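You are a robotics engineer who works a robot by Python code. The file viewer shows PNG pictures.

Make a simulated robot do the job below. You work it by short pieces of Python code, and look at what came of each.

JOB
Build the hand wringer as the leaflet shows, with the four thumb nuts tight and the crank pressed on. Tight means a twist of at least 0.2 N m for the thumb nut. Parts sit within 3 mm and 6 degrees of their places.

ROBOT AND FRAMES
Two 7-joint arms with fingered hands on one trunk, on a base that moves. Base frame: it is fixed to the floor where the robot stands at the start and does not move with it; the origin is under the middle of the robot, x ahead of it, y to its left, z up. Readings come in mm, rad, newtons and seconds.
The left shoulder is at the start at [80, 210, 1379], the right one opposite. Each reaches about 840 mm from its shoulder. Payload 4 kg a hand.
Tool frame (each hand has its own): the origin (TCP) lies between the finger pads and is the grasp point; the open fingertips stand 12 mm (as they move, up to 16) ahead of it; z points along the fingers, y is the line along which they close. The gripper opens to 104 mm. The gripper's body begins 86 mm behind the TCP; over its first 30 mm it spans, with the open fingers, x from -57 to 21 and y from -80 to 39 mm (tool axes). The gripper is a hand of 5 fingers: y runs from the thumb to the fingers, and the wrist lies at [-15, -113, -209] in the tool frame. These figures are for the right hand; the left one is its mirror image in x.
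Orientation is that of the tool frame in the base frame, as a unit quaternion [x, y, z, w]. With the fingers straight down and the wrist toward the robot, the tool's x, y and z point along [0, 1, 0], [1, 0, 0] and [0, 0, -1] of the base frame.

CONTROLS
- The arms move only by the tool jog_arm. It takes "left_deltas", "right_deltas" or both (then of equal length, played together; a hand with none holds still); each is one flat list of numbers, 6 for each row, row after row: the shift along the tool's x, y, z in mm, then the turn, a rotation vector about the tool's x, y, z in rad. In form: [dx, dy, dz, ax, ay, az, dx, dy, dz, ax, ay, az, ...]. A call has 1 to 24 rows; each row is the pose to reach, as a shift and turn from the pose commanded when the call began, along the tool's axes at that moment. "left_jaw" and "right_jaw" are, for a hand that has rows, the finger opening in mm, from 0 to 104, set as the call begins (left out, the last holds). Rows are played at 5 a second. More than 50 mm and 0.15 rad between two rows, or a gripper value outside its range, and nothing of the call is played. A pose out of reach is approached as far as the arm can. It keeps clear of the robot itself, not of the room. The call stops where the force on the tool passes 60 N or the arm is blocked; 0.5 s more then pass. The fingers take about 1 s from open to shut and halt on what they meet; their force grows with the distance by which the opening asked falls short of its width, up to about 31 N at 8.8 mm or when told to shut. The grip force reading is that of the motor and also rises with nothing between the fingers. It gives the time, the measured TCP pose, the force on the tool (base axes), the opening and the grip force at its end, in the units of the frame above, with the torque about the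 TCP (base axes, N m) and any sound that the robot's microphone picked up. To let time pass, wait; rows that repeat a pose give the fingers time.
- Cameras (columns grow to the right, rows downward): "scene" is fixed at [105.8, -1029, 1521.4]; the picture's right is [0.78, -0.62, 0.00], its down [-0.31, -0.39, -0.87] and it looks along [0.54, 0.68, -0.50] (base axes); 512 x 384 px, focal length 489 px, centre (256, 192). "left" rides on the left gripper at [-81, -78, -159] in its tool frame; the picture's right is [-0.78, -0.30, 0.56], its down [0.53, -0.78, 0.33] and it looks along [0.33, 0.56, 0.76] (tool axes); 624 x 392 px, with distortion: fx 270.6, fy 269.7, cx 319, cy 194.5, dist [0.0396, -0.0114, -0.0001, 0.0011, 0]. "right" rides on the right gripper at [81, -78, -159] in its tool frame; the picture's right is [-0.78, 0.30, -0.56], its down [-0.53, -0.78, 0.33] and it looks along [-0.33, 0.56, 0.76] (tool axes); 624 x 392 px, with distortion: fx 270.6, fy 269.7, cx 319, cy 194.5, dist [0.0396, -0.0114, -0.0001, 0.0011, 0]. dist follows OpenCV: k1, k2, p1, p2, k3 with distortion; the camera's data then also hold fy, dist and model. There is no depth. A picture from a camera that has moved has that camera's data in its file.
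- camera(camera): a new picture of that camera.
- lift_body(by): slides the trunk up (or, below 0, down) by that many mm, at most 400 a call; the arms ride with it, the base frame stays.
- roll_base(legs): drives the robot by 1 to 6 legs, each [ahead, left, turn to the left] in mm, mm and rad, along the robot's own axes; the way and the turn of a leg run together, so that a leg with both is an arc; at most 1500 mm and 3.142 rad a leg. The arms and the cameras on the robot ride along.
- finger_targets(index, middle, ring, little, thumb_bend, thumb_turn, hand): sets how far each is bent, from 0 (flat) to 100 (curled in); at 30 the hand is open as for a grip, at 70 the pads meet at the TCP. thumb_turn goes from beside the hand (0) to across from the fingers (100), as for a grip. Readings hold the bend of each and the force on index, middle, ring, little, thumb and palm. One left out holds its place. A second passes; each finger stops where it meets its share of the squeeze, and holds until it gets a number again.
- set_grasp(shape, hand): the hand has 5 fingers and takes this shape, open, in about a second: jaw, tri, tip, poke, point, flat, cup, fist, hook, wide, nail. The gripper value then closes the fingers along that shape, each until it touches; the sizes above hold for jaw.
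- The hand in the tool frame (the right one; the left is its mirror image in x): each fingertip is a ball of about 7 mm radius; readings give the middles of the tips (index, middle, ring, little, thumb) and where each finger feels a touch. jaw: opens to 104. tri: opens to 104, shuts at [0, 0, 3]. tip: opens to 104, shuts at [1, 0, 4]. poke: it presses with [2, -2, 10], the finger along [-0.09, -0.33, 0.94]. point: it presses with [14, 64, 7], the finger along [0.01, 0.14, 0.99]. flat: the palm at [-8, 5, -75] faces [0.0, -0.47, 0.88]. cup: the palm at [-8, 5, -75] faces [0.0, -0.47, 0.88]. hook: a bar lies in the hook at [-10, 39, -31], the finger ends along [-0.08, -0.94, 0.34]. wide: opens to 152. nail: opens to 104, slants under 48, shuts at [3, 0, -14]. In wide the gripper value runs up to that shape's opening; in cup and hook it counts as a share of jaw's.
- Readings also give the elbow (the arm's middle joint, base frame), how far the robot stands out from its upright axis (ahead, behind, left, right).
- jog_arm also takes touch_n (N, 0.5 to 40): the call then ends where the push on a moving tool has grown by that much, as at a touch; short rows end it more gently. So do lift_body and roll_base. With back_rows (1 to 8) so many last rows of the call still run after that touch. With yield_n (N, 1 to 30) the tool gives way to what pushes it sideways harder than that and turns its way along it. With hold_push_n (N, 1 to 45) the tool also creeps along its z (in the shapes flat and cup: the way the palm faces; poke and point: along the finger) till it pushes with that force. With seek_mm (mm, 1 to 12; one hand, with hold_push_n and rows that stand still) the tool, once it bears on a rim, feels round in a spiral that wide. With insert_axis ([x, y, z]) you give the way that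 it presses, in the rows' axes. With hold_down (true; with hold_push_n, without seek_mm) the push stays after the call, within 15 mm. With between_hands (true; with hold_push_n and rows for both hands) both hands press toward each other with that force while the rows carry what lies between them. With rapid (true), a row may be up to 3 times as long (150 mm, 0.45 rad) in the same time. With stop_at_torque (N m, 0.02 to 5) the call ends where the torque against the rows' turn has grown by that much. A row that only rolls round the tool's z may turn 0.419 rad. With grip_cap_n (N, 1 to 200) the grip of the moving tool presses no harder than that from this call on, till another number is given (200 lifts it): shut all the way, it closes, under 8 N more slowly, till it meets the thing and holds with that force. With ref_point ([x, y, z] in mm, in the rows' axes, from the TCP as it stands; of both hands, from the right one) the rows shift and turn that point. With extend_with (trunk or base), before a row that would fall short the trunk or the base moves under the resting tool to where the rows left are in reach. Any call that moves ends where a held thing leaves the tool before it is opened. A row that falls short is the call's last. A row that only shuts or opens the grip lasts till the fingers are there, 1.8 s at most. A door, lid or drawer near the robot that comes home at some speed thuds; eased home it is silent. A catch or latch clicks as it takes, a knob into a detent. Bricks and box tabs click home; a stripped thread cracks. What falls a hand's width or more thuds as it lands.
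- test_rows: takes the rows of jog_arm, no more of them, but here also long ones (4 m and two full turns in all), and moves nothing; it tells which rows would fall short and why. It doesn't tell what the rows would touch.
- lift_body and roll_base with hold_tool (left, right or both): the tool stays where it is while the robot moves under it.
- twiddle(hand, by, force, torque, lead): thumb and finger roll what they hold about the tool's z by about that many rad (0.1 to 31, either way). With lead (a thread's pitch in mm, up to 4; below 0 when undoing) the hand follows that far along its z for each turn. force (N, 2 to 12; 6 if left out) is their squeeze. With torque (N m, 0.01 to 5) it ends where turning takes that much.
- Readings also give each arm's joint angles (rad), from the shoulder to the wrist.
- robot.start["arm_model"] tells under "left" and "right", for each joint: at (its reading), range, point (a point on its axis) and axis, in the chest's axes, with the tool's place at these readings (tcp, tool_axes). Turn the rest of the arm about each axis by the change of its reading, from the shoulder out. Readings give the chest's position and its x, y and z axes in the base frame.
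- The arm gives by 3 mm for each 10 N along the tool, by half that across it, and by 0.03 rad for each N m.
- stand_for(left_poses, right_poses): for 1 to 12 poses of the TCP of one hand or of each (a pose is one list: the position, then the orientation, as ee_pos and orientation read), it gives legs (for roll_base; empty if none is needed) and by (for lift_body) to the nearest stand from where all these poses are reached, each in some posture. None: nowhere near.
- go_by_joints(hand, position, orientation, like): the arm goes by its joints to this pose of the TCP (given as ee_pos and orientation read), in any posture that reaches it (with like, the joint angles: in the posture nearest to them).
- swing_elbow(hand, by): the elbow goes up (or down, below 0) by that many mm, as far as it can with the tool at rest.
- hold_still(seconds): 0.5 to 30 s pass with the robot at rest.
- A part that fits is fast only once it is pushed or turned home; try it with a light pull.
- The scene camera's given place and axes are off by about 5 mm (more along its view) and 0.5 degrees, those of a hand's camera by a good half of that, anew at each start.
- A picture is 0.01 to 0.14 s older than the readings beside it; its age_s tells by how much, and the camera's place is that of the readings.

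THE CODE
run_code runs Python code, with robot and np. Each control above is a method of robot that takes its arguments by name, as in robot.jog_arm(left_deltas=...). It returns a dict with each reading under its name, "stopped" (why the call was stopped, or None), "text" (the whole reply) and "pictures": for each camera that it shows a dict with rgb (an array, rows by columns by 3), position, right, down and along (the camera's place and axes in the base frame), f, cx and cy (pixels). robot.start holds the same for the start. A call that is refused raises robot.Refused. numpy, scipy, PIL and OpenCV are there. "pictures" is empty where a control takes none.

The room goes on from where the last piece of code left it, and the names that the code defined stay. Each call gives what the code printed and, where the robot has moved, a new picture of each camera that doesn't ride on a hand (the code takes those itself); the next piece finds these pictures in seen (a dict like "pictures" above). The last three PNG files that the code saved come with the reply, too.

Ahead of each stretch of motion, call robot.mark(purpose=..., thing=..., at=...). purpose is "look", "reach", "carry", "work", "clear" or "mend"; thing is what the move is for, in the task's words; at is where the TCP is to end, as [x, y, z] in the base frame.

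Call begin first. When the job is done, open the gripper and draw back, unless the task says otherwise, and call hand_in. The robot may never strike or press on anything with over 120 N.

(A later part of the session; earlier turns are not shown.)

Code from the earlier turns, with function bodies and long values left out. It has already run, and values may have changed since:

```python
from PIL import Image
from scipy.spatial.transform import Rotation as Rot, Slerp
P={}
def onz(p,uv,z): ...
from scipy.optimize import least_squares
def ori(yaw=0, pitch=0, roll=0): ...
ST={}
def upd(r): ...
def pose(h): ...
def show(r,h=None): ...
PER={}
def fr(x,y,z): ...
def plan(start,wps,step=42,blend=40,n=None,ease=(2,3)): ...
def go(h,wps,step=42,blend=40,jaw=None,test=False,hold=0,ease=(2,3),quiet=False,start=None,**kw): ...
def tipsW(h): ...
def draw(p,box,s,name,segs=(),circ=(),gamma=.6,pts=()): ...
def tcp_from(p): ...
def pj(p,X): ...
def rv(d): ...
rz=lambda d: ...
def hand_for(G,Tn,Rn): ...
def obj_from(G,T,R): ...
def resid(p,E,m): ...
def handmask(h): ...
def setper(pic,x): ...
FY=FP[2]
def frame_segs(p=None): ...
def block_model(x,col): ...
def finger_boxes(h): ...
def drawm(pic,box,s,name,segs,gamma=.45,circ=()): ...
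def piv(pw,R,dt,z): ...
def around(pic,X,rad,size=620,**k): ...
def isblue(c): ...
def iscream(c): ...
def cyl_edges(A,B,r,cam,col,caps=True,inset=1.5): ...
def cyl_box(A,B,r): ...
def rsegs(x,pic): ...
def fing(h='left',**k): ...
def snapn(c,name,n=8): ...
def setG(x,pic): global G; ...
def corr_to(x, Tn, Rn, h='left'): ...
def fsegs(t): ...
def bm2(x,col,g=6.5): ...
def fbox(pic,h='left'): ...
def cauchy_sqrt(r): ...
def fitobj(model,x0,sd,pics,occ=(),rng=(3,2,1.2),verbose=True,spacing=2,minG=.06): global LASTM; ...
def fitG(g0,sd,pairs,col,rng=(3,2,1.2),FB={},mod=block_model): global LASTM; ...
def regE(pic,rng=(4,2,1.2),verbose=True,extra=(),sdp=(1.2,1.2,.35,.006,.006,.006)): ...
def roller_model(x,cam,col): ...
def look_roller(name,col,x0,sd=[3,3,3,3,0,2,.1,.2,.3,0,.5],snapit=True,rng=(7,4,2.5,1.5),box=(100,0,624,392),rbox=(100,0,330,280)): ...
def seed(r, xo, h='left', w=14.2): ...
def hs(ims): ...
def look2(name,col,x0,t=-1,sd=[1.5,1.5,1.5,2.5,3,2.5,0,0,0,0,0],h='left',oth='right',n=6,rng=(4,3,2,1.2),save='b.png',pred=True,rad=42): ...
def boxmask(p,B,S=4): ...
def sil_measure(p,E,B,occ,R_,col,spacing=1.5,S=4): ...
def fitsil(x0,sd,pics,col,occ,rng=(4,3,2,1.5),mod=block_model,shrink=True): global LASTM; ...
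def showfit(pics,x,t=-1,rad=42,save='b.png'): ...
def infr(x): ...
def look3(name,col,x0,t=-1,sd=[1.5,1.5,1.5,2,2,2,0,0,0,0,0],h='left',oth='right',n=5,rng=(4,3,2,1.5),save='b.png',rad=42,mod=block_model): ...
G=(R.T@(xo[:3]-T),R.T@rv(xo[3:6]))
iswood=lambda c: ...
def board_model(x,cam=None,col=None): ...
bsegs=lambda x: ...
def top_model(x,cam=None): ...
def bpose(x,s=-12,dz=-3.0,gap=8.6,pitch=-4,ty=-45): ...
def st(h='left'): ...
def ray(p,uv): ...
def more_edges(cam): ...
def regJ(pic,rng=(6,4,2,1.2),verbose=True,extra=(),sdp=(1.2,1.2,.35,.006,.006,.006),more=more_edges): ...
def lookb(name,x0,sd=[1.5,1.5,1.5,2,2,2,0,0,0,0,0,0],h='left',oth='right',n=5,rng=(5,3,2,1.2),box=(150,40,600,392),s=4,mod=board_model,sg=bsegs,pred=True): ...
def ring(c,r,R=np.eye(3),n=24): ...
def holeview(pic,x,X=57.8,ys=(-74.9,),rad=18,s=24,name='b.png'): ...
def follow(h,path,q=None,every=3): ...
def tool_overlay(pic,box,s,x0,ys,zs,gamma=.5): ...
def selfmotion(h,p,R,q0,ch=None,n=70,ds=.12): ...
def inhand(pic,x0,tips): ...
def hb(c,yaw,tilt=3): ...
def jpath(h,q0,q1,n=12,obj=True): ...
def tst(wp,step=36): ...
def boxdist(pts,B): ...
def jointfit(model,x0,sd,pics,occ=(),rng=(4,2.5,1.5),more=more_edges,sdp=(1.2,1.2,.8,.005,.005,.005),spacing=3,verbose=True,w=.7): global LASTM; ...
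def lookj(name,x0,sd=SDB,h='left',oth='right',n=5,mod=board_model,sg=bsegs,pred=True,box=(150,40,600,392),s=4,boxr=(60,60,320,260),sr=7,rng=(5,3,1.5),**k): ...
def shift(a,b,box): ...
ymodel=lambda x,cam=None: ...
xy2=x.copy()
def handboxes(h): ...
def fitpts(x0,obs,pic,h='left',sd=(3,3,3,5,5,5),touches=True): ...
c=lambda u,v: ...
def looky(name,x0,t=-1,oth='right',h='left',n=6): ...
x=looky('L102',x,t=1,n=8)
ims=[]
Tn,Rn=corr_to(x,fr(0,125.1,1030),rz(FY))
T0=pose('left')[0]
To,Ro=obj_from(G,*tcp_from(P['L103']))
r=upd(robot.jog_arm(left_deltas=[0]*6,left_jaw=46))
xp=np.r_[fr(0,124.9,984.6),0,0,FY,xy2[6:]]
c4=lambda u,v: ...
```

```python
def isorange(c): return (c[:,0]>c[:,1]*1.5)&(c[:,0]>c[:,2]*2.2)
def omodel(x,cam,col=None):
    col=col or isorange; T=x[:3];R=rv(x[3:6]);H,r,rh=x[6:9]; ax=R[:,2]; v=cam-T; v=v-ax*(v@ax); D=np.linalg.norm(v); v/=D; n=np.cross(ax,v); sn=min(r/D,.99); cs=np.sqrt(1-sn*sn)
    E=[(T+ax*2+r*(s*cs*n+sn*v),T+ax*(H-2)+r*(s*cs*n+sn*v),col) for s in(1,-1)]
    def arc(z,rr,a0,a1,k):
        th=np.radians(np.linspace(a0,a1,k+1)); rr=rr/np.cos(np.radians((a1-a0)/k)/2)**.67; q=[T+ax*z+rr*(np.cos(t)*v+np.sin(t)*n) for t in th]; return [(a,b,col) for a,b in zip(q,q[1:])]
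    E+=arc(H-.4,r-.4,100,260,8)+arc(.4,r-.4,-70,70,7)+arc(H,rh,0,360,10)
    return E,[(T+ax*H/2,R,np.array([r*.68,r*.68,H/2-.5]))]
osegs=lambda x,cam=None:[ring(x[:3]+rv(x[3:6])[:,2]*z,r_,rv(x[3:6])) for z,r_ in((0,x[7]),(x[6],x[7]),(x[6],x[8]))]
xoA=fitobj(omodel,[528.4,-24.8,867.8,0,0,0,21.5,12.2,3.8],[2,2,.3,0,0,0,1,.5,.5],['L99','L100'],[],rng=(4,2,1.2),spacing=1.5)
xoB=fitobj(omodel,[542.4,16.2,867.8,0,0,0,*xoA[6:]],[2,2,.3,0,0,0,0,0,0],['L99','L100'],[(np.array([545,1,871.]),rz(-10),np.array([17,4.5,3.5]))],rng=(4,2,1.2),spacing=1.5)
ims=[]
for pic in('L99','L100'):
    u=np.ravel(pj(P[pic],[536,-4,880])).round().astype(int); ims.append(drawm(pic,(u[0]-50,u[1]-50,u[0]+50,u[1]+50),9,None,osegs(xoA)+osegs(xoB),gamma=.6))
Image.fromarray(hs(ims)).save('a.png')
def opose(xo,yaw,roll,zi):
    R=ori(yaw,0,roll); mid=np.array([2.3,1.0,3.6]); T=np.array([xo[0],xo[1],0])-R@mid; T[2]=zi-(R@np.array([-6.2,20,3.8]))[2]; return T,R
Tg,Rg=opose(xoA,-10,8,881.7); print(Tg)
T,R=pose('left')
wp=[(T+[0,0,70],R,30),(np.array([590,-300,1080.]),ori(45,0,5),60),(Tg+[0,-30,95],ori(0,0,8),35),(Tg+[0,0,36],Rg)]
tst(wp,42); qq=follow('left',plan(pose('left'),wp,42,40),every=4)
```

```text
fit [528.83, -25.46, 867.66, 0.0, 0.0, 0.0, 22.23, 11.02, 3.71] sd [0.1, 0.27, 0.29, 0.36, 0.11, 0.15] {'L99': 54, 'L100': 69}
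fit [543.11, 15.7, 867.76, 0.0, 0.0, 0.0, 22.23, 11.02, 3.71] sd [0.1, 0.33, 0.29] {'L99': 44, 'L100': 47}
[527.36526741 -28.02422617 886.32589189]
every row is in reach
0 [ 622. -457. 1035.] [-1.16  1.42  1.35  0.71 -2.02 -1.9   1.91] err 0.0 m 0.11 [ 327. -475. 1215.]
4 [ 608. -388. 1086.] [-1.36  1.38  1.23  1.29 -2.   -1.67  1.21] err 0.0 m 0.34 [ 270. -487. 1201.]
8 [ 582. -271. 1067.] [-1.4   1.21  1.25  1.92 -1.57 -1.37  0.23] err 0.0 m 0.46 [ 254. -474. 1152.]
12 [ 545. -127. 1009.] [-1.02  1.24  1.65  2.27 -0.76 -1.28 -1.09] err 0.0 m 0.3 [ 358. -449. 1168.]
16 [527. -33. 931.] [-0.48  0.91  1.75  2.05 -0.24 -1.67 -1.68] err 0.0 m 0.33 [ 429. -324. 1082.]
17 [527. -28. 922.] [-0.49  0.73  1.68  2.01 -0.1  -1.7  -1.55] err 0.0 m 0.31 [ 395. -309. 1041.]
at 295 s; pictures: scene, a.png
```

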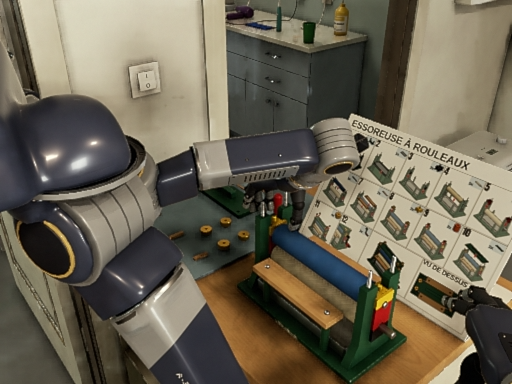

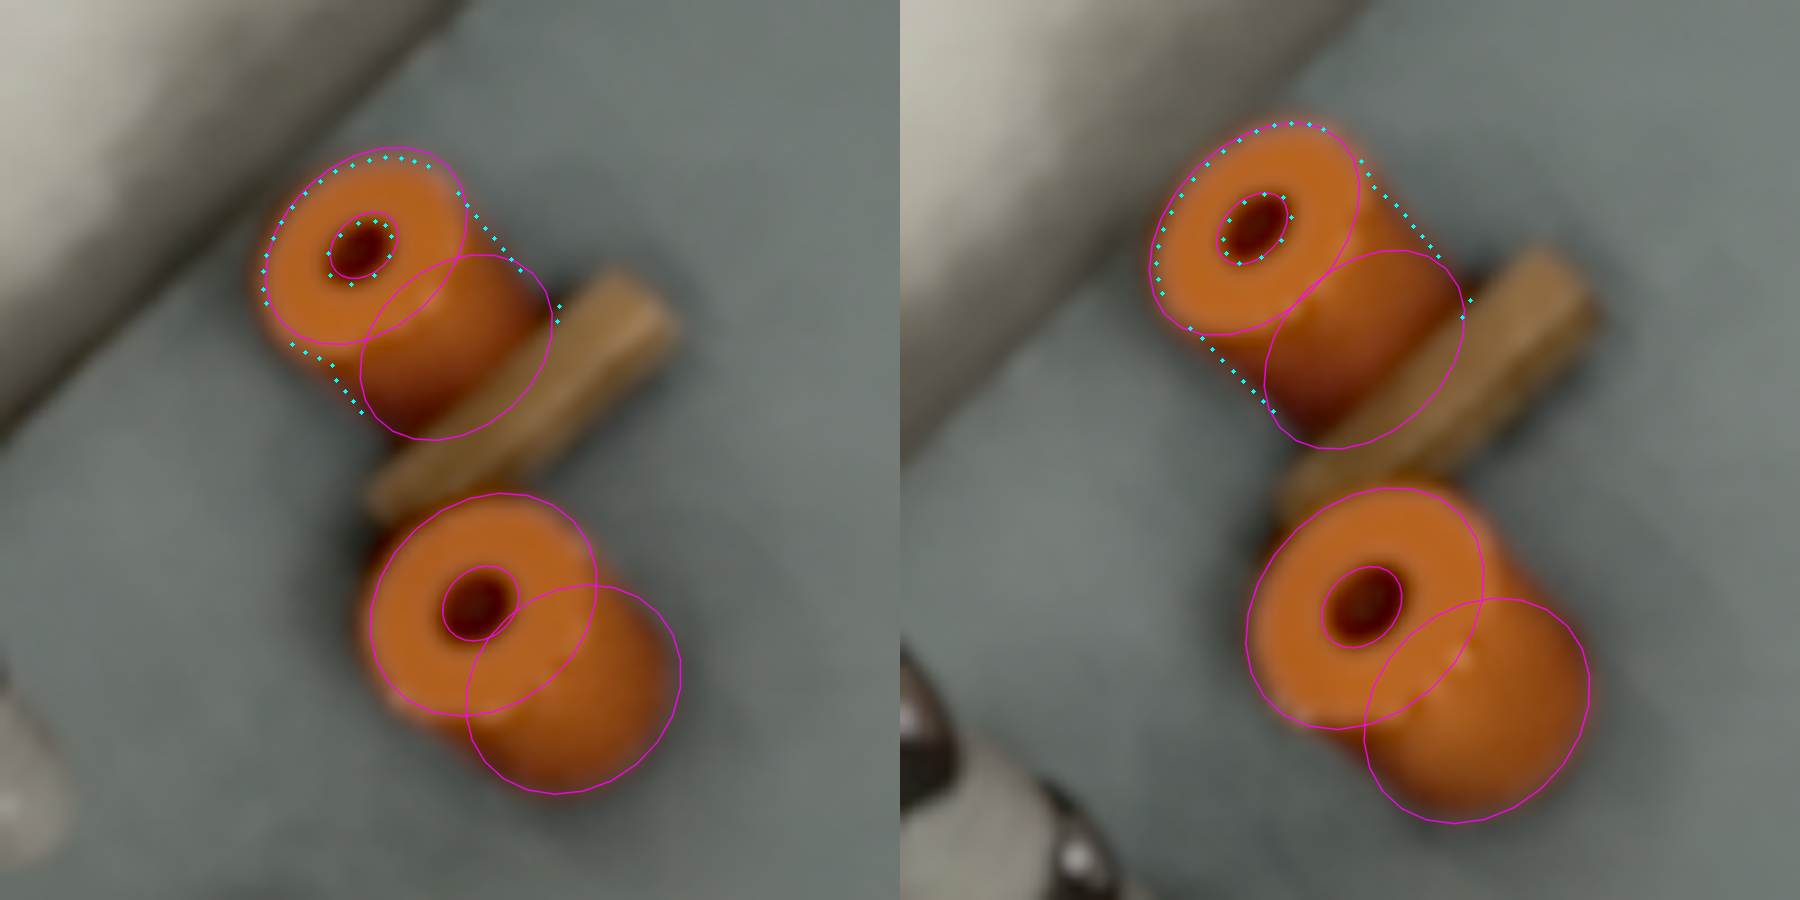

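```python
xoA[7]=xoB[7]=11.5
robot.mark(purpose='reach',thing='orange buffer',at=Tg.tolist())
r=go('left',wp,step=42,ease=(4,4),jaw=42); st(); print(ST['left_joint angles'])
snapn('left','L105',5)
x=fitobj(omodel,xoA,[3,3,.3,0,0,0,0,0,0],['L105'],[finger_boxes('left')[4],handboxes('left')[5]],rng=(8,5,2,1.2),spacing=1.5)
T,R=tcp_from(P['L105']); print((T+np.array(ST['left_fingertips'])@R.T-x[:3]).round(1), (R.T@(x[:3]+[0,0,14]-T)).round(1))
drawm('L105',(100,40,560,392),4,'a.png',osegs(x)+osegs(xoB),circ=[(t,7) for t in tipsW('left')],gamma=.7);
```

```text
t 298.8 stopped: None
  left pos [526.7, -26.6, 925.5] F [0.6, 0.1, 0.4] T [0.01, 0.01, 0.02] w 41.9 gf 0.0 ff [0.1, 0.1, 0.0, 0.0, 0.0, 0.1] elbow [433.0, -314.8, 1079.0]
  err [-0.7  1.4  3.2] [-0.    0.21  0.01]
298.8 [526.7, -26.6, 925.5] bend [54.0, 54.0, 53.0, 53.0, 54.0, 100.0] ff [0.1, 0.1, 0.0, 0.0, 0.0, 0.1] 
  tips [[-5.7, 28.8, 3.5], [11.2, 28.3, 3.9], [27.8, 29.3, 0.6], [41.7, 31.0, -12.0], [0.4, -29.1, 3.1]] touch [None, None, None, None, [-3.0, -43.3, 10.7]] F [0.6, 0.1, 0.4]
[-0.442, 0.909, 1.758, 2.023, -0.236, -1.689, -1.728]
noise 4.1
fit [528.72, -22.89, 867.48, 0.0, 0.0, 0.0, 22.23, 11.5, 3.71] sd [0.2, 0.18, 0.29] {'L105': 59}
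[[ 25.8 -13.9  53.9]
 [ 28.3   2.8  55.9]
 [ 32.1  18.3  61.5]
 [ 35.9  29.8  75.9]
 [-30.1   2.2  55.3]] [-2.3  1.  44.4]
at 299 s; pictures: scene, a.png
```

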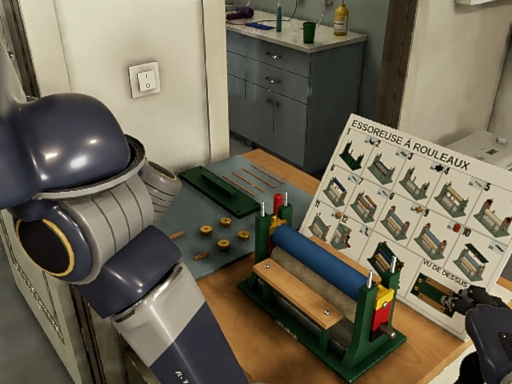

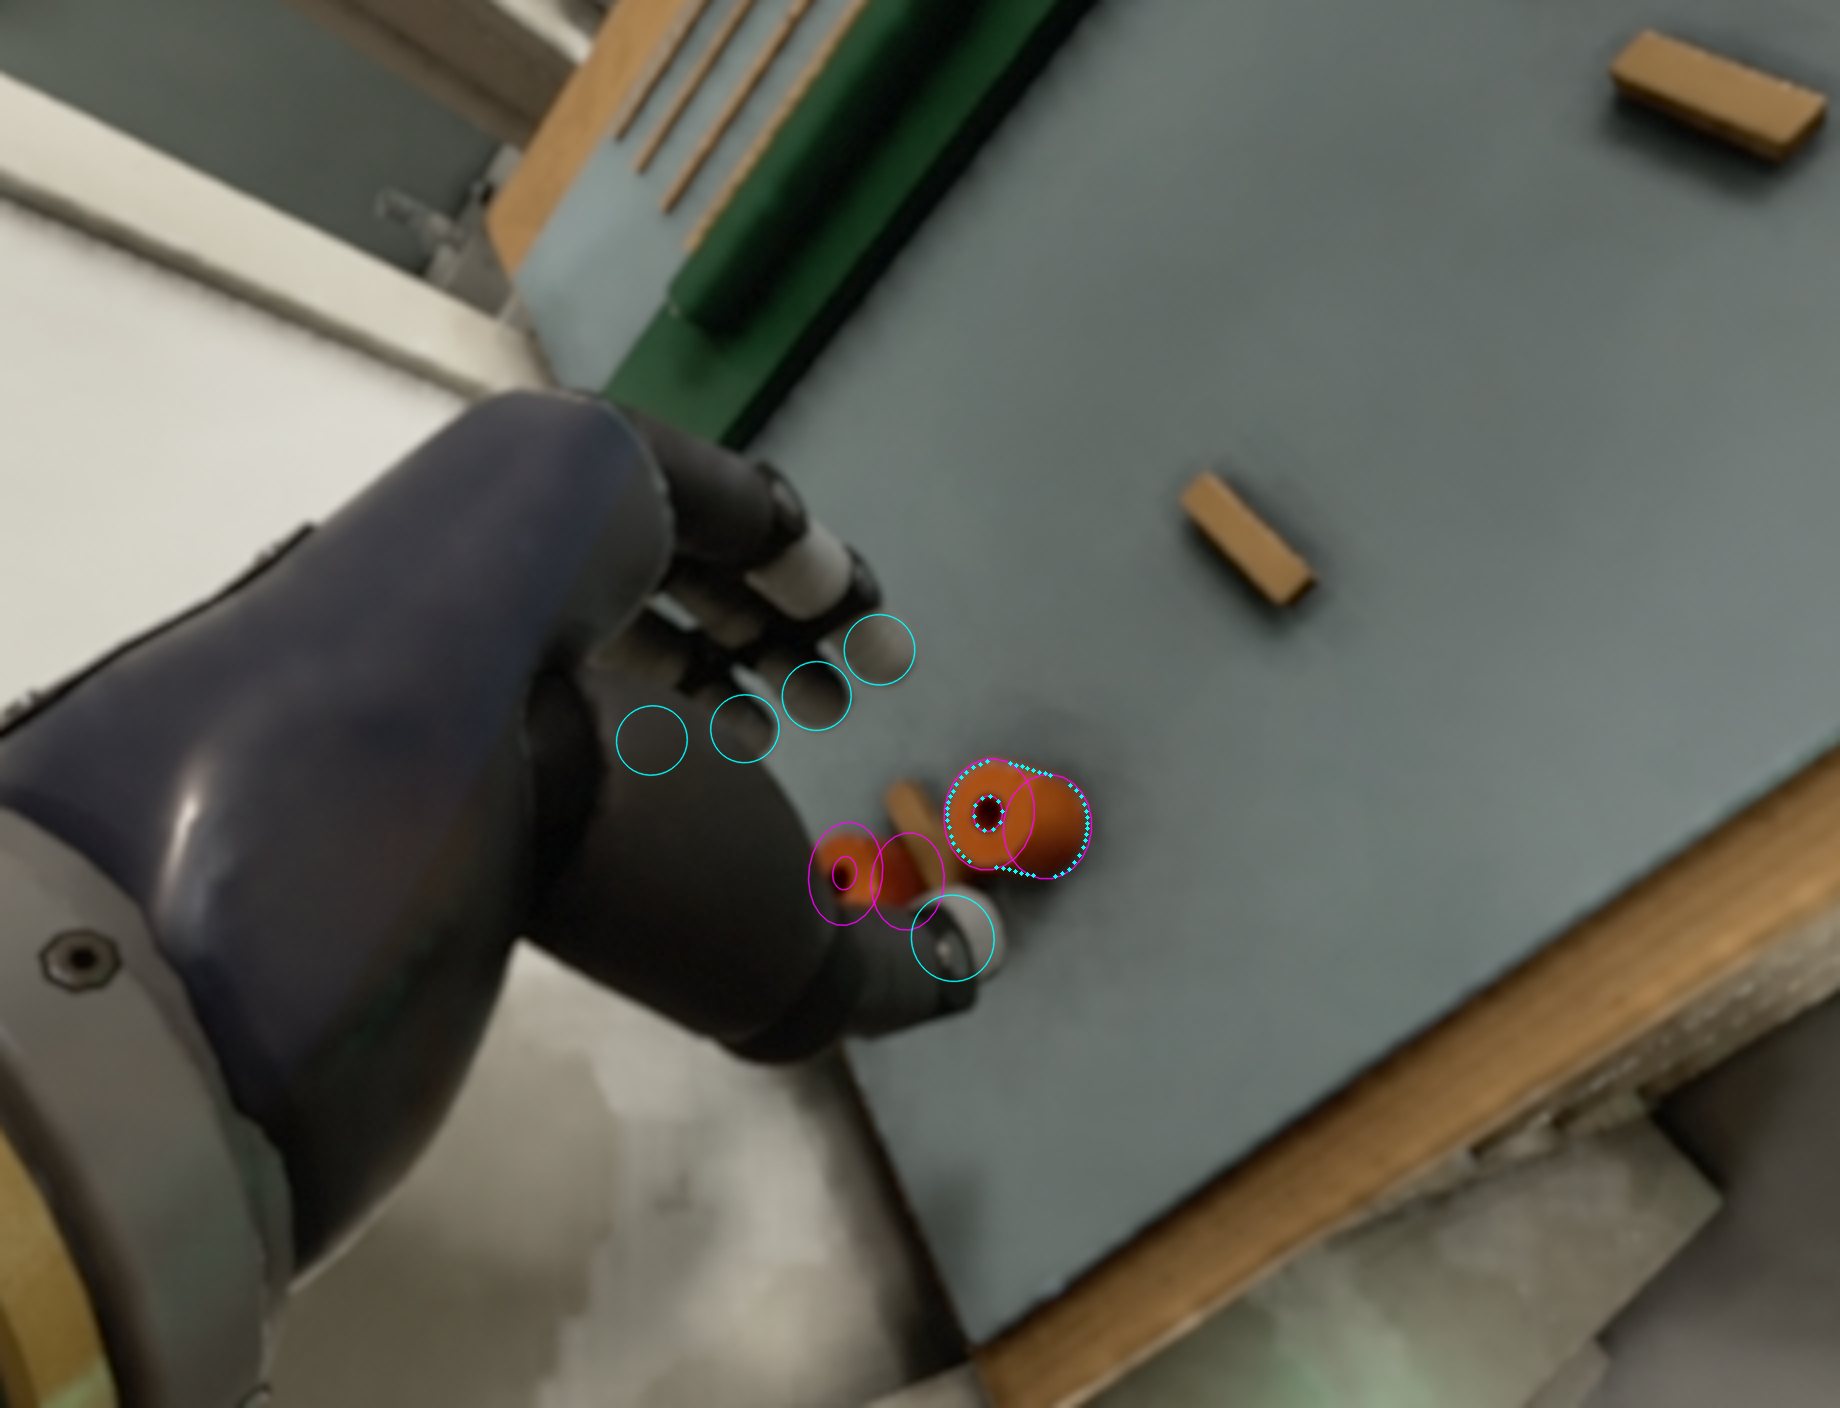

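```python
xoA=x.copy(); T,R=pose('left')
r=go('left',[(T+[0.3,0.7,-39],R)],step=14,touch_n=4); print((tipsW('left')-xoA[:3]).round(1))
r=fing(index=70,middle=70,thumb_bend=68)
snapn('left','L106',5); T,R=tcp_from(P['L106'])
tc=np.array([T+R@np.array(t) for t in r['left_touch'] if t]); print((tc-xoA[:3]).round(1))
def oseed(x0,pic,h='left'):
    T,R=tcp_from(P[pic]); tc=np.array([T+R@np.array(t) for t in ST[h+'_touch'] if t]); x=x0.copy()
    s=least_squares(lambda c:np.r_[np.linalg.norm(tc[:,:2]-c,axis=1)-x0[7],(c-x0[:2])*.02],x0[:2]); x[:2]=s.x; return x
x0=oseed(xoA,'L106'); print(x0[:3])
x=fitobj(omodel,x0,[2,2,1,3,3,0,0,0,0],['L106'],[finger_boxes('left')[4],handboxes('left')[5]],rng=(6,4,2,1.2),spacing=1.2)
drawm('L106',(270,170,400,320),9,'a.png',osegs(x),gamma=.6);
```

```text
t 301.0 stopped: None
  left pos [527.8, -26.2, 886.3] F [0.6, -0.5, 0.7] T [0.0, 0.0, -0.01] w 41.9 gf 0.2 ff [0.0, 0.1, 0.1, 0.0, 0.1, 0.0] elbow [422.6, -318.2, 1073.5]
  err [ 0.8 -0.3 -0.2] [0. 0. 0.]
[[ 26.5 -13.4  14.5]
 [ 29.    3.2  16.4]
 [ 32.7  18.8  22. ]
 [ 36.6  30.3  36.4]
 [-29.4   2.6  15.9]]
t 302.3 None bend [64.0, 64.0, 53.0, 53.0, 66.0, 100.0] ff [4.3, 6.5, 0.0, 0.0, 9.4, 0.1] w 13.3 F [0.28, 0.05, 0.43] 
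  tips [[-6.0, 11.9, 6.4], [11.0, 13.3, 6.3], [27.8, 29.3, 0.6], [41.7, 31.0, -12.0], [-1.8, -15.3, 3.3]] [[-1.9, 8.2, 5.4], [8.4, 8.9, 5.8], None, None, [-0.3, -10.7, 3.8]]
noise 7.01
[[  6.9  -6.   13.5]
 [  9.4   3.9  14.6]
 [-11.4  -1.4  15.4]]
[527.47255141 -20.61321135 867.48076891]
fit [528.11, -21.95, 867.0, 1.45, 0.54, 0.0, 22.23, 11.5, 3.71] sd [0.63, 0.41, 0.78, 0.84, 0.99] {'L106': 58}
at 302 s; pictures: scene, a.png
```

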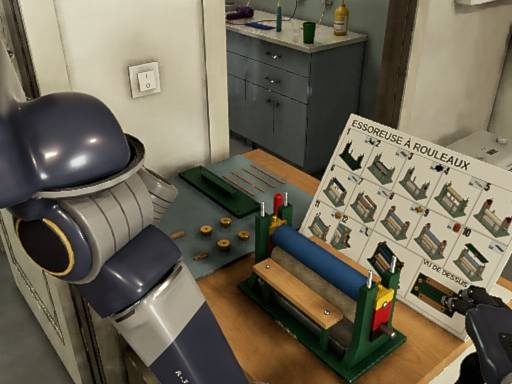

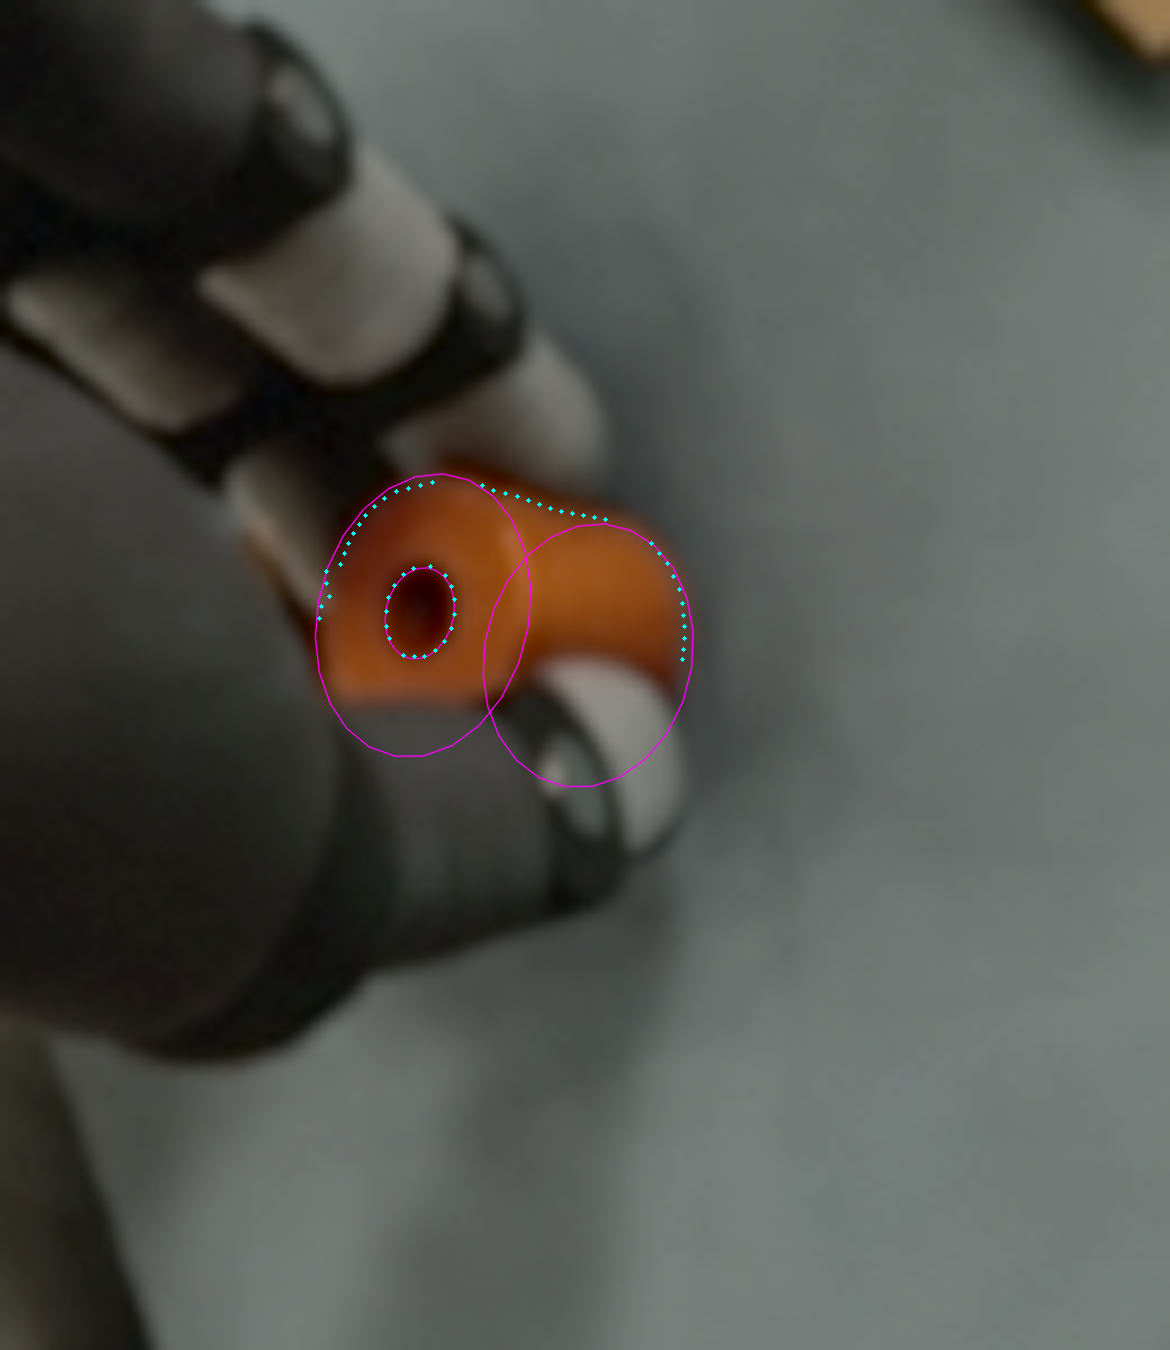

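```python
setG(x,'L106'); T,R=pose('left'); xoh=x.copy()
RO=rz(-80+FY)
T1,R1=hand_for(G,fr(0,-124.9,1032),RO); print(T1,np.degrees(Rot.from_matrix(ori(-90,0,0).T@R1).as_rotvec()))
wp=[(T+[0,-8,55],R,25),(np.array([560,-230,1060.]),ori(-20,0,8),60),(np.array([605,-480,1100.]),ori(-70,0,8),60),(T1+[0,0,45],R1,25),(T1,R1)]
robot.mark(purpose='carry',thing='orange buffer',at=hand_for(G,fr(0,-124.9,1004),RO)[0].tolist())
def looko(name,x0,t=-1,oth='right',h='left',n=6):
    x=np.array(x0,float); snapn(h,name,n); pics=[name]
    def pr():
        To,Ro=obj_from(G,*tcp_from(P[name])); x[:3]=To; ax=Ro[:,2]; w=np.cross([0,0,1],ax); x[3:6]=np.degrees(w/np.linalg.norm(w)*np.arccos(ax[2]))
    pr(); ob=finger_boxes(h)+[(x[:3]+[0,0,11],rv(x[3:6]),np.array([13,13,13]))]
    regJ(name,extra=ob)
    if oth: snapn(oth,name+'r',n); regJ(name+'r',extra=ob,verbose=False); pics.append(name+'r')
    pr(); print('pred',end=' '); infr(x)
    x=fitobj(omodel,x,[1.5,1.5,1.5,3,3,0,0,0,0],pics,{p:([finger_boxes(h)[4],handboxes(h)[5]] if p==name else finger_boxes(h)) for p in pics},rng=(5,3,2,1.2),spacing=1.2); infr(x)
    ims=[]
    for p in pics:
        c=x[:3]+[0,0,0]; u=np.ravel(pj(P[p],c)); hh=int(36*P[p]['f']/np.linalg.norm(c-P[p]['position'])); u0=int(max(0,u[0]-hh)); v0=int(max(0,u[1]-hh))
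        ims.append(drawm(p,(u0,v0,u0+2*hh,v0+2*hh),950//(2*hh),None,osegs(x)+[ring(fr(0,t*124.9,1013),2.6),ring(fr(0,t*124.9,1003.2),3.3)],gamma=.5))
    Image.fromarray(hs(ims)).save('a.png'); return x
r=tst(wp,42)
if 'every row' in r['text']:
    r=go('left',wp,step=42,ease=(4,5)); st(); print(ST['left_joint angles'])
    x=looko('L107',xoh)
```

```text
[ 615.79240915 -698.98130786 1051.74470758] [-0.54550066  6.73523911  0.24695388]
every row is in reach
t 307.6 stopped: None
  left pos [617.7, -700.9, 1048.8] F [-1.2, 0.0, 0.2] T [0.0, -0.04, -0.02] w 11.8 gf 11.2 ff [3.8, 7.8, 0.0, 0.0, 10.7, 0.0] elbow [329.1, -470.7, 1205.7]
  err [ 1.9 -1.9 -2.9] [-0.04  0.08  0.13]
307.6 [617.7, -700.9, 1048.8] bend [64.0, 63.0, 53.0, 53.0, 67.0, 100.0] ff [3.8, 7.8, 0.0, 0.0, 10.7, 0.0] 
  tips [[-6.4, 10.6, 6.1], [10.5, 13.2, 6.7], [27.8, 29.3, 0.6], [41.7, 31.0, -12.0], [-0.7, -14.6, 3.6]] touch [[-2.2, 7.9, 6.0], [10.2, 10.2, 6.3], None, None, [1.2, -9.8, 4.0]] F [-1.2, 0.0, 0.2]
[-1.143, 1.393, 1.152, 0.766, -0.592, -1.339, -1.183]
L107 n 86 16 mad 0.29 [0.8347, -0.5279, -0.0019, 0.0013, -0.0037, 0.0013] tcp shift [-1.3  0.3 -0.9] more [np.float64(0.15), np.float64(0.66), np.float64(0.51), np.float64(1.31)]
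pred in frame [   0.3 -126.6 1028.9] [0.2 0.  0.3]
fit [622.09, -700.43, 1028.5, 2.69, -1.42, -0.0, 22.23, 11.5, 3.71] sd [0.26, 0.34, 0.3, 0.97, 0.79] {'L107': 59, 'L107r': 6}
in frame [   2.3 -126.5 1028.5] [ 2.7 -1.4  0.3]
at 308 s; pictures: scene, a.png
```

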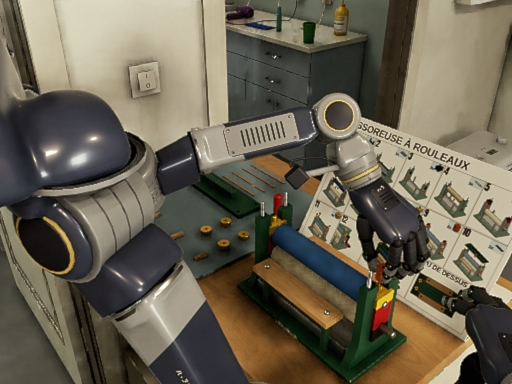

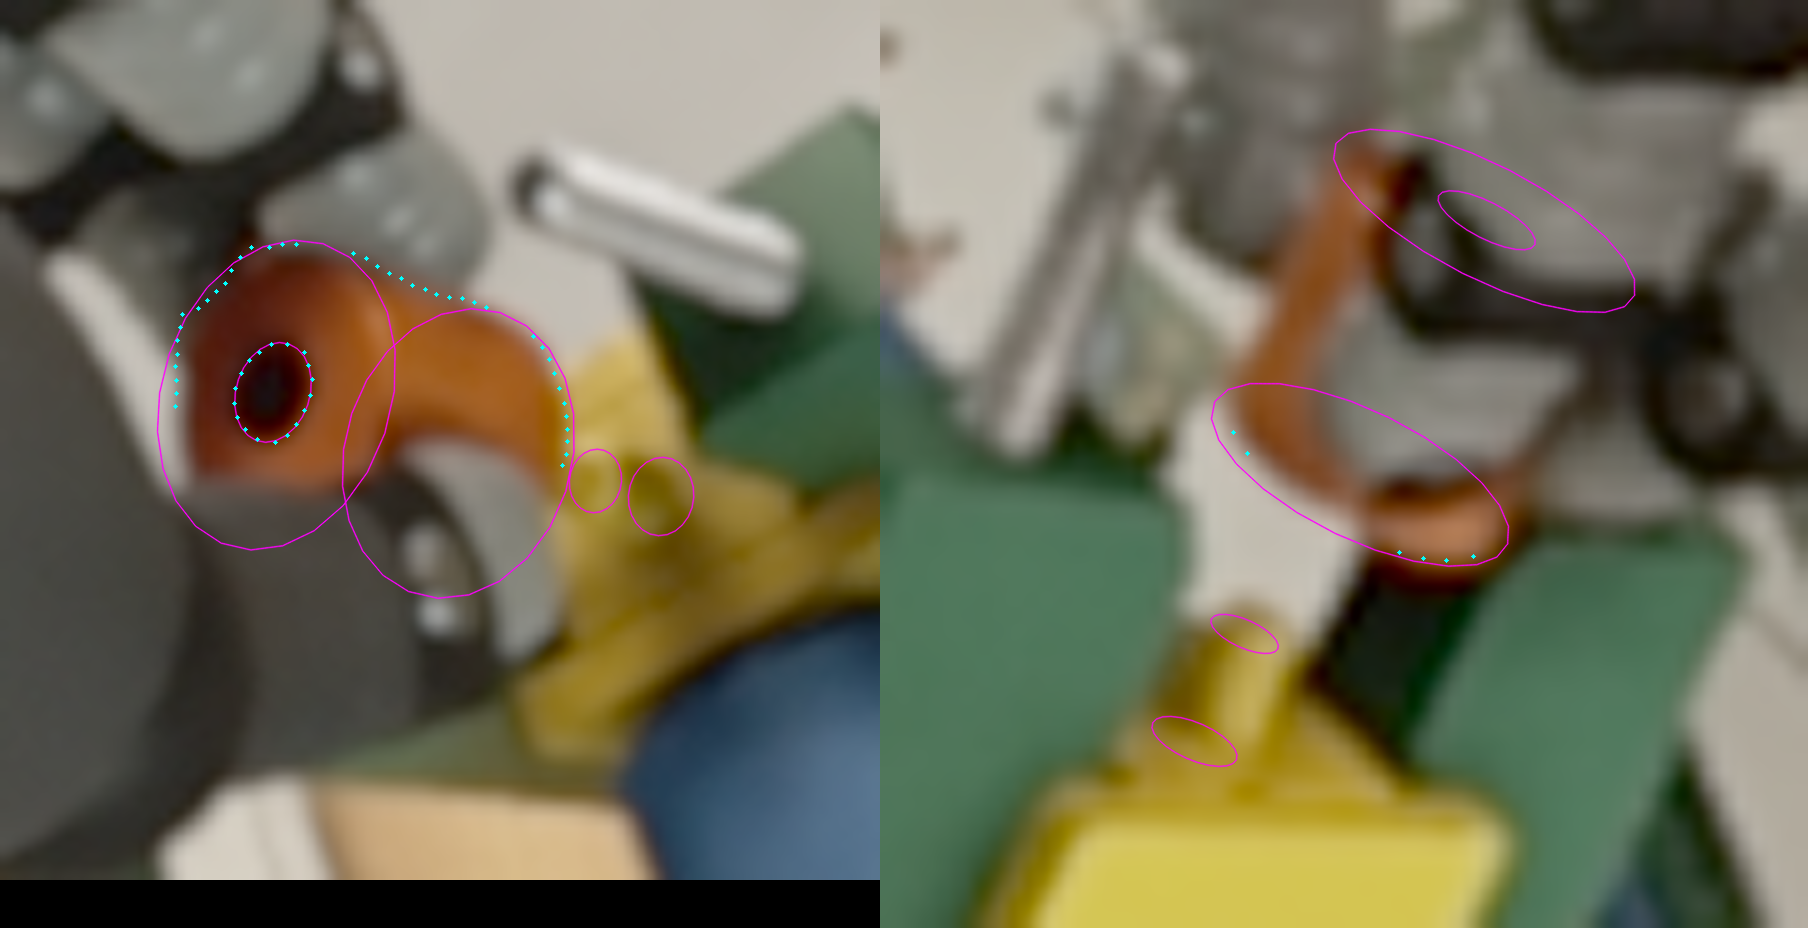

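```python
setG(x,'L107')
Tn,Rn=corr_to(x,fr(0,-125,1026),np.eye(3)); print(Tn-pose('left')[0])
r=go('left',[(Tn,Rn,2),(Tn+[0,0,-8.5],Rn)],step=5,touch_n=3,hold=1); st()
x=looko('L108',x)
```

```text
[-1.8102567   2.46942186 -2.39706654]
t 309.1 stopped: None
  left pos [613.9, -698.2, 1038.8] F [0.3, 0.6, 0.7] T [-0.01, -0.01, -0.04] w 11.8 gf 11.0 ff [3.8, 7.8, 0.1, 0.0, 10.7, 0.1] elbow [328.3, -469.2, 1198.3]
  err [-2.   0.2  0.9] [ 0.4  -0.04 -0.03]
309.1 [613.9, -698.2, 1038.8] bend [64.0, 63.0, 53.0, 53.0, 67.0, 100.0] ff [3.8, 7.8, 0.1, 0.0, 10.7, 0.1] 
  tips [[-6.4, 10.6, 6.1], [10.5, 13.2, 6.7], [27.8, 29.3, 0.6], [41.7, 31.0, -12.0], [-0.7, -14.6, 3.6]] touch [[-2.9, 8.7, 5.6], [9.9, 9.7, 7.3], None, None, [1.0, -9.3, 3.8]] F [0.3, 0.6, 0.7]
L108 n 82 13 mad 0.38 [0.6087, -0.8167, -0.0221, 0.001, -0.0009, -0.0] tcp shift [-0.9 -0.2 -0.3] more [np.float64(-0.24), np.float64(0.39), None, np.float64(0.48)]
noise 8.22
pred in frame [  -0.3 -124.1 1018.4] [ 0.3 -0.   0.3]
fit [619.68, -697.96, 1018.57, -0.02, -0.85, 0.0, 22.23, 11.5, 3.71] sd [0.39, 0.43, 0.34, 1.11, 1.06] {'L108': 44, 'L108r': 3}
in frame [  -0.1 -124.  1018.6] [-0.  -0.8  0.3]
at 309 s; pictures: scene, a.png
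```

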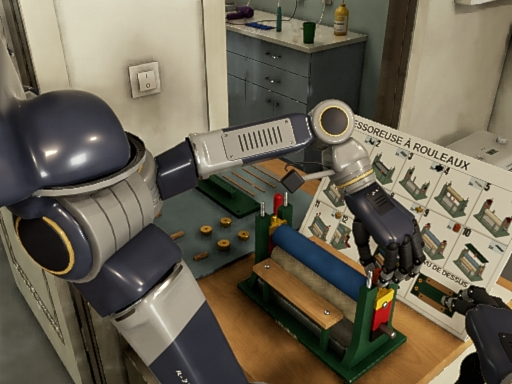

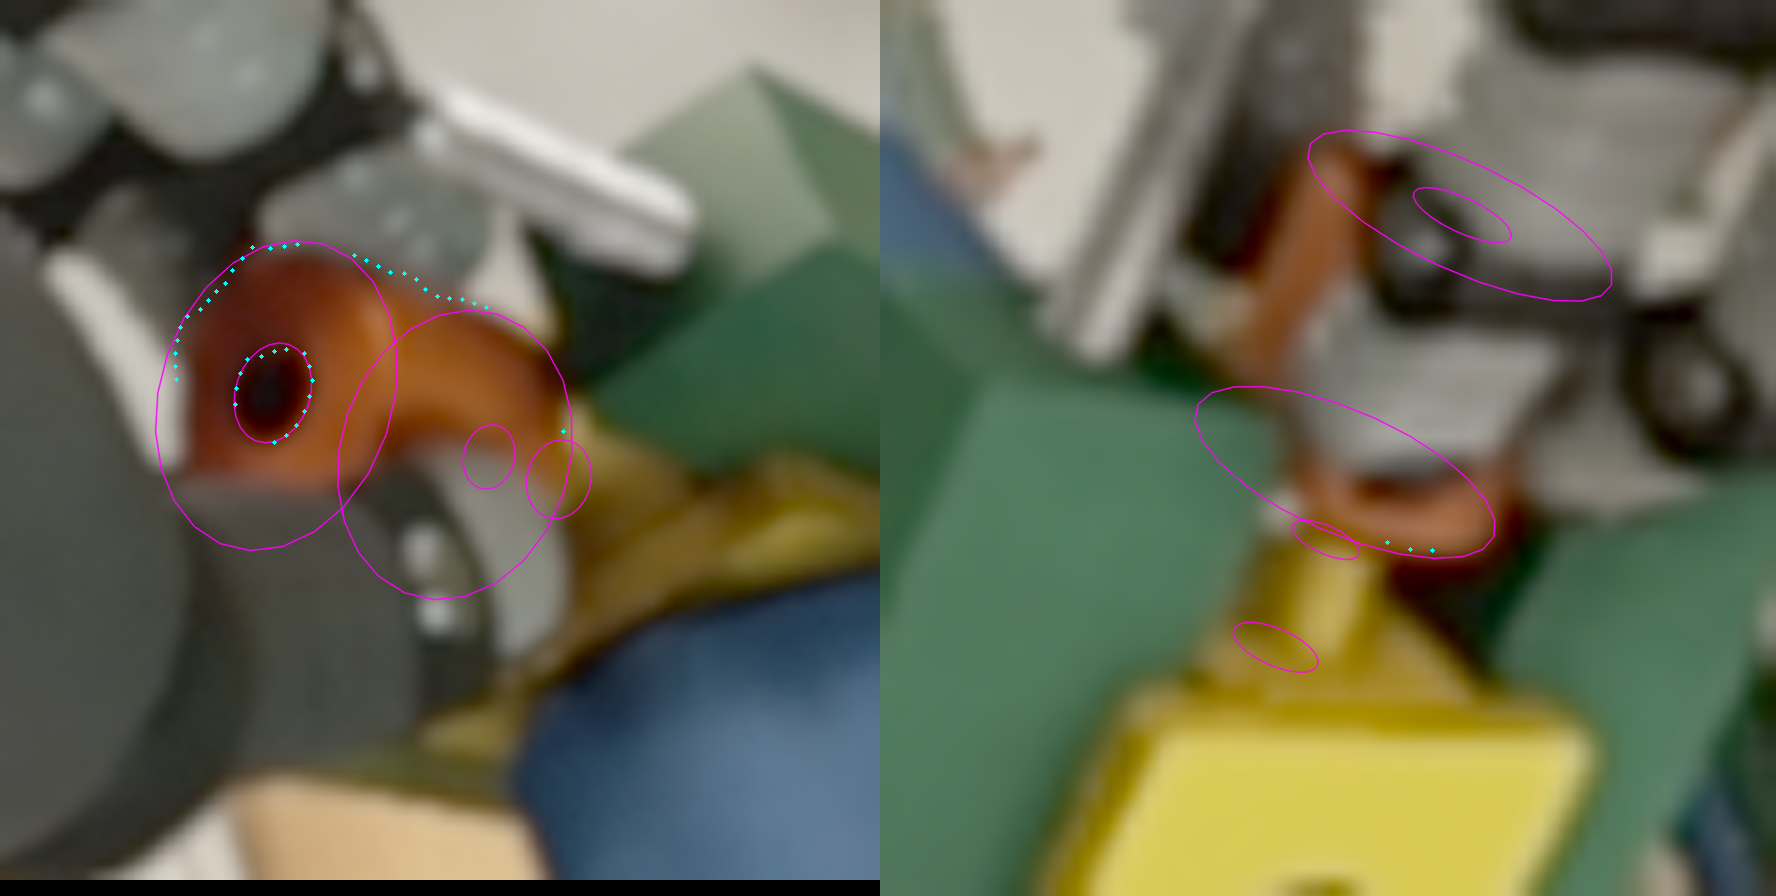

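```python
setG(x,'L108')
Tn,Rn=corr_to(x,fr(0.1,-125.1,1016.5),np.eye(3)); print(Tn-pose('left')[0]); T0=pose('left')[0]
r=go('left',[(Tn,Rn,.5),(Tn+[0,0,-14],Rn)],step=4,touch_n=3); print('down',(pose('left')[0]-T0).round(1)); st()
x=looko('L109',x)
```

```text
[ 0.49231508 -1.06373374 -1.99084288]
t 311.0 stopped: stopped in row 7 (left hand): the force on the tool changed by as much as was asked; the commanded pose now lies on the row's line, as far along as the tool got
  left pos [613.8, -699.5, 1025.2] F [2.1, -0.9, 0.8] T [-0.03, 0.0, 0.02] w 11.8 gf 12.7 ff [5.4, 8.2, 0.0, 0.0, 10.8, 0.0] elbow [331.3, -469.5, 1194.5]
  err [-0.6 -0.2  2.4] [-0.14 -0.27  0.1 ]
down [ -0.1  -1.3 -13.6]
311.0 [613.8, -699.5, 1025.2] bend [64.0, 63.0, 53.0, 53.0, 67.0, 100.0] ff [5.4, 8.2, 0.0, 0.0, 10.8, 0.0] 
  tips [[-6.0, 12.2, 5.4], [10.5, 13.2, 6.7], [27.8, 29.3, 0.6], [41.7, 31.0, -12.0], [-0.9, -14.0, 4.4]] touch [[-4.9, 7.0, 6.4], [10.3, 10.7, 7.3], None, None, [0.7, -8.6, 4.0]] F [2.1, -0.9, 0.8]
L109 n 78 13 mad 0.46 [0.9497, -1.0734, -0.0191, 0.0003, -0.0021, -0.0004] tcp shift [-1.6 -0.4 -0.5] more [np.float64(-0.12), np.float64(0.43), None, np.float64(-0.23)]
pred in frame [  -0.1 -125.7 1004.3] [-0.  -0.1  0.3]
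fit [620.87, -700.66, 1003.47, -0.11, -2.11, 0.0, 22.23, 11.5, 3.71] sd [0.66, 0.49, 0.28, 1.41, 1.7] {'L109': 36, 'L109r': 6}
in frame [   1.1 -126.7 1003.5] [-0.1 -2.1  0.3]
at 311 s; pictures: scene, a.png
```

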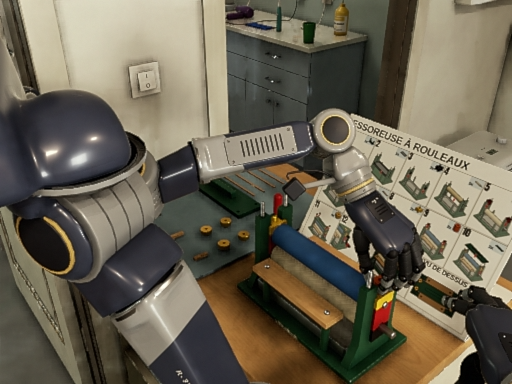

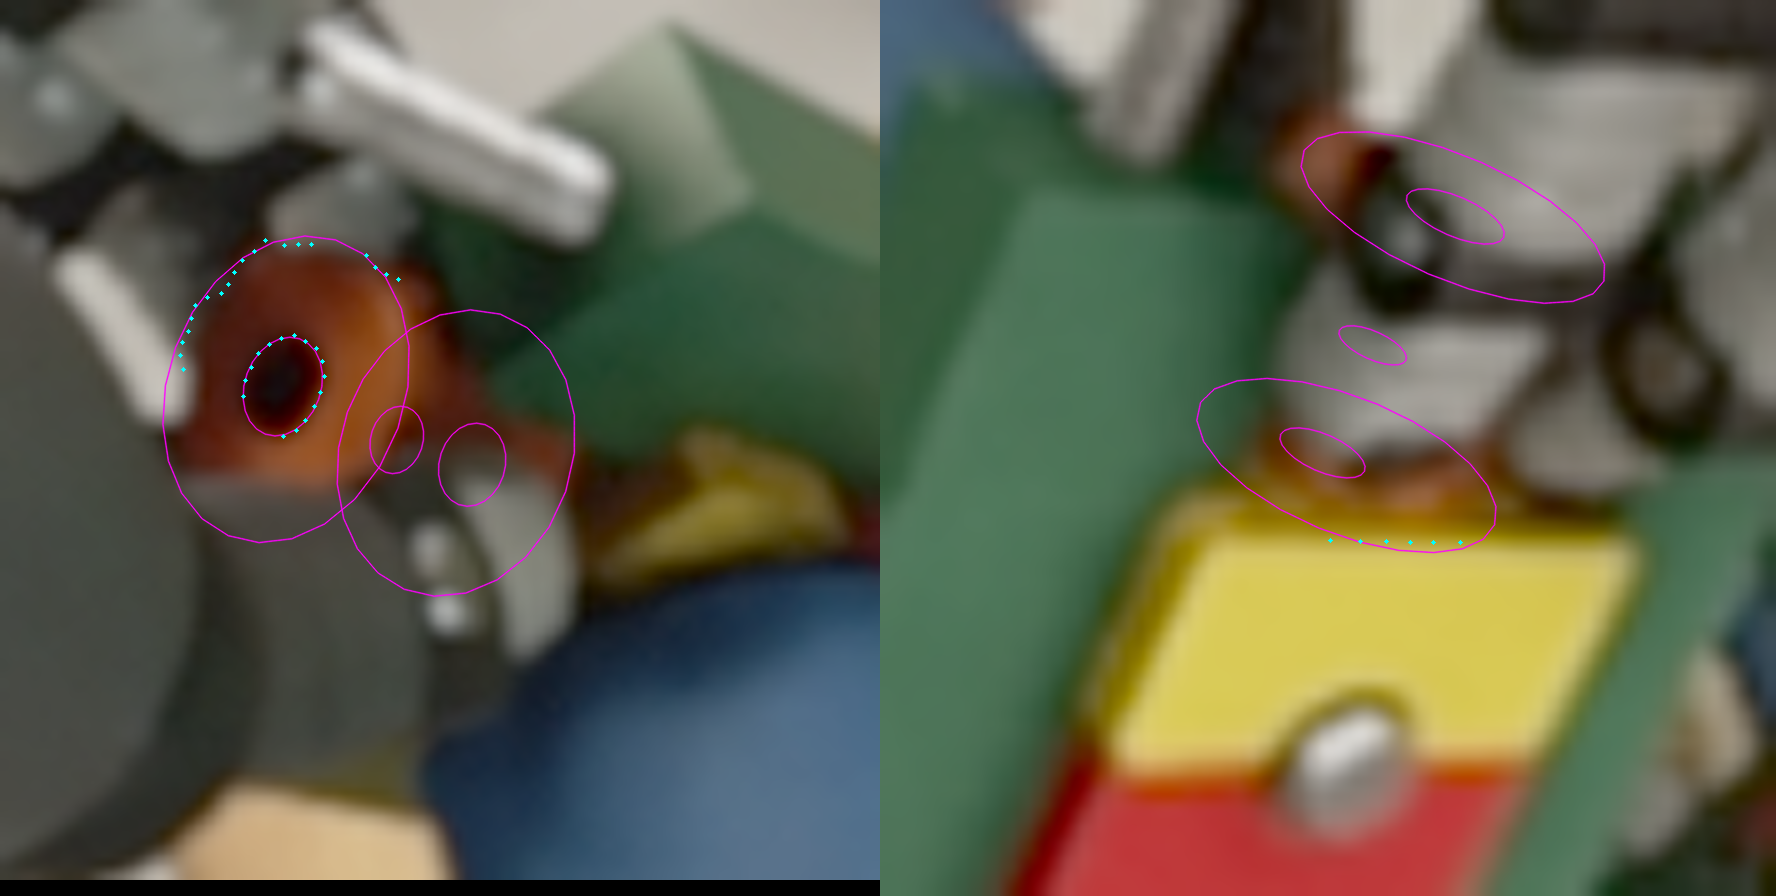

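```python
robot.mark(purpose='clear',thing='orange buffer',at=(pose('left')[0]+[0,0,70]).tolist())
r=upd(robot.jog_arm(left_deltas=[0]*6,left_jaw=40)); show(r,'left')
snapn('left','L110',4); snapn('right','L110r',6); setper('L110',PER['L109']); setper('L110r',PER['L109r']); st()
xp=np.r_[fr(0,-124.9,1003.2),0,0,0,xoA[6:]]
ims=[]
for p in ('L110','L110r'):
    c=xp[:3]+[0,0,8]; u=np.ravel(pj(P[p],c)); hh=int(36*P[p]['f']/np.linalg.norm(c-P[p]['position'])); ims.append(draw(P[p],(int(u[0]-hh),int(u[1]-hh),int(u[0]+hh),int(u[1]+hh)),950//(2*hh),None,segs=osegs(xp),gamma=.5))
Image.fromarray(hs(ims)).save('b.png')
xoB[1]=17.8
Tg,Rg=opose(xoB,-12,15,882.3); print(Tg)
T,R=pose('left')
wp=[(T+[0,0,72],R,30),(np.array([605,-480,1100.]),ori(-65,0,8),60),(np.array([560,-220,1060.]),ori(-20,0,12),60),(Tg+[0,-35,90],Rg,35),(Tg+[0,-4,38],Rg)]
robot.mark(purpose='reach',thing='orange buffer',at=Tg.tolist())
r=tst(wp,44)
if 'every row' in r['text']:
    r=go('left',wp,step=44,ease=(3,5),jaw=40); st(); print(ST['left_joint angles'])
    snapn('left','L111',5)
    x=fitobj(omodel,xoB,[3,3,.3,0,0,0,0,0,0],['L111'],[finger_boxes('left')[4],handboxes('left')[5],(np.array([545,1,871.]),rz(-10),np.array([17,4.5,3.5]))],rng=(8,5,2,1.2),spacing=1.5)
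    T,R=tcp_from(P['L111']); print((T+np.array(ST['left_fingertips'])@R.T-x[:3]).round(1), (R.T@(x[:3]+[0,0,14]-T)).round(1))
    drawm('L111',(100,40,560,392),4,'a.png',osegs(x),circ=[(t,7) for t in tipsW('left')],gamma=.6);
```

```text
t 312.5 stopped: None
  left pos [614.6, -698.4, 1025.1] F [0.0, 0.2, -0.3] T [0.02, 0.0, 0.0] w 42.2 gf 0.1 ff [0.0, 0.0, 0.0, 0.0, 0.1, 0.0] elbow [330.3, -467.1, 1192.5]
noise 4.67
312.5 [614.6, -698.4, 1025.1] bend [54.0, 55.0, 48.0, 47.0, 51.0, 100.0] ff [0.0, 0.0, 0.0, 0.0, 0.1, 0.0] 
  tips [[-6.4, 27.9, 3.4], [10.4, 26.8, 3.7], [27.9, 37.3, 0.0], [42.5, 40.5, -12.5], [0.1, -28.5, 3.0]] touch [[-4.9, 7.0, 6.4], [10.3, 10.7, 7.3], None, None, [0.7, -8.6, 4.0]] F [0.0, 0.2, -0.3]
[541.47845971  14.9234426  887.57519622]
every row is in reach
t 317.5 stopped: None
  left pos [543.4, 11.9, 927.4] F [0.1, -0.3, -0.7] T [-0.01, 0.04, 0.03] w 40.3 gf 0.1 ff [0.0, 0.0, 0.0, 0.1, 0.0, 0.0] elbow [430.4, -296.9, 1070.3]
  err [1.9 1.  1.8] [-0.28  0.01 -0.29]
317.5 [543.4, 11.9, 927.4] bend [55.0, 55.0, 55.0, 54.0, 54.0, 100.0] ff [0.0, 0.0, 0.0, 0.1, 0.0, 0.0] 
  tips [[-6.1, 26.2, 4.0], [10.4, 26.8, 3.7], [28.3, 27.9, -0.1], [43.6, 29.7, -11.9], [0.1, -28.5, 3.0]] touch [[-4.9, 7.0, 6.4], [10.3, 10.7, 7.3], None, None, [0.7, -8.6, 4.0]] F [0.1, -0.3, -0.7]
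[-0.367, 0.852, 1.677, 1.946, -0.178, -1.62, -1.777]
noise 10.44
fit [542.19, 19.24, 867.67, 0.0, 0.0, 0.0, 22.23, 11.5, 3.71] sd [0.23, 0.23, 0.29] {'L111': 52}
[[ 23.6 -16.6  54.5]
 [ 27.6  -1.2  59.1]
 [ 32.1  14.5  67.4]
 [ 36.3  25.6  82.7]
 [-28.6   0.6  57.1]] [-5.7 -0.4 46. ]
at 318 s; pictures: scene, b.png, a.png
```

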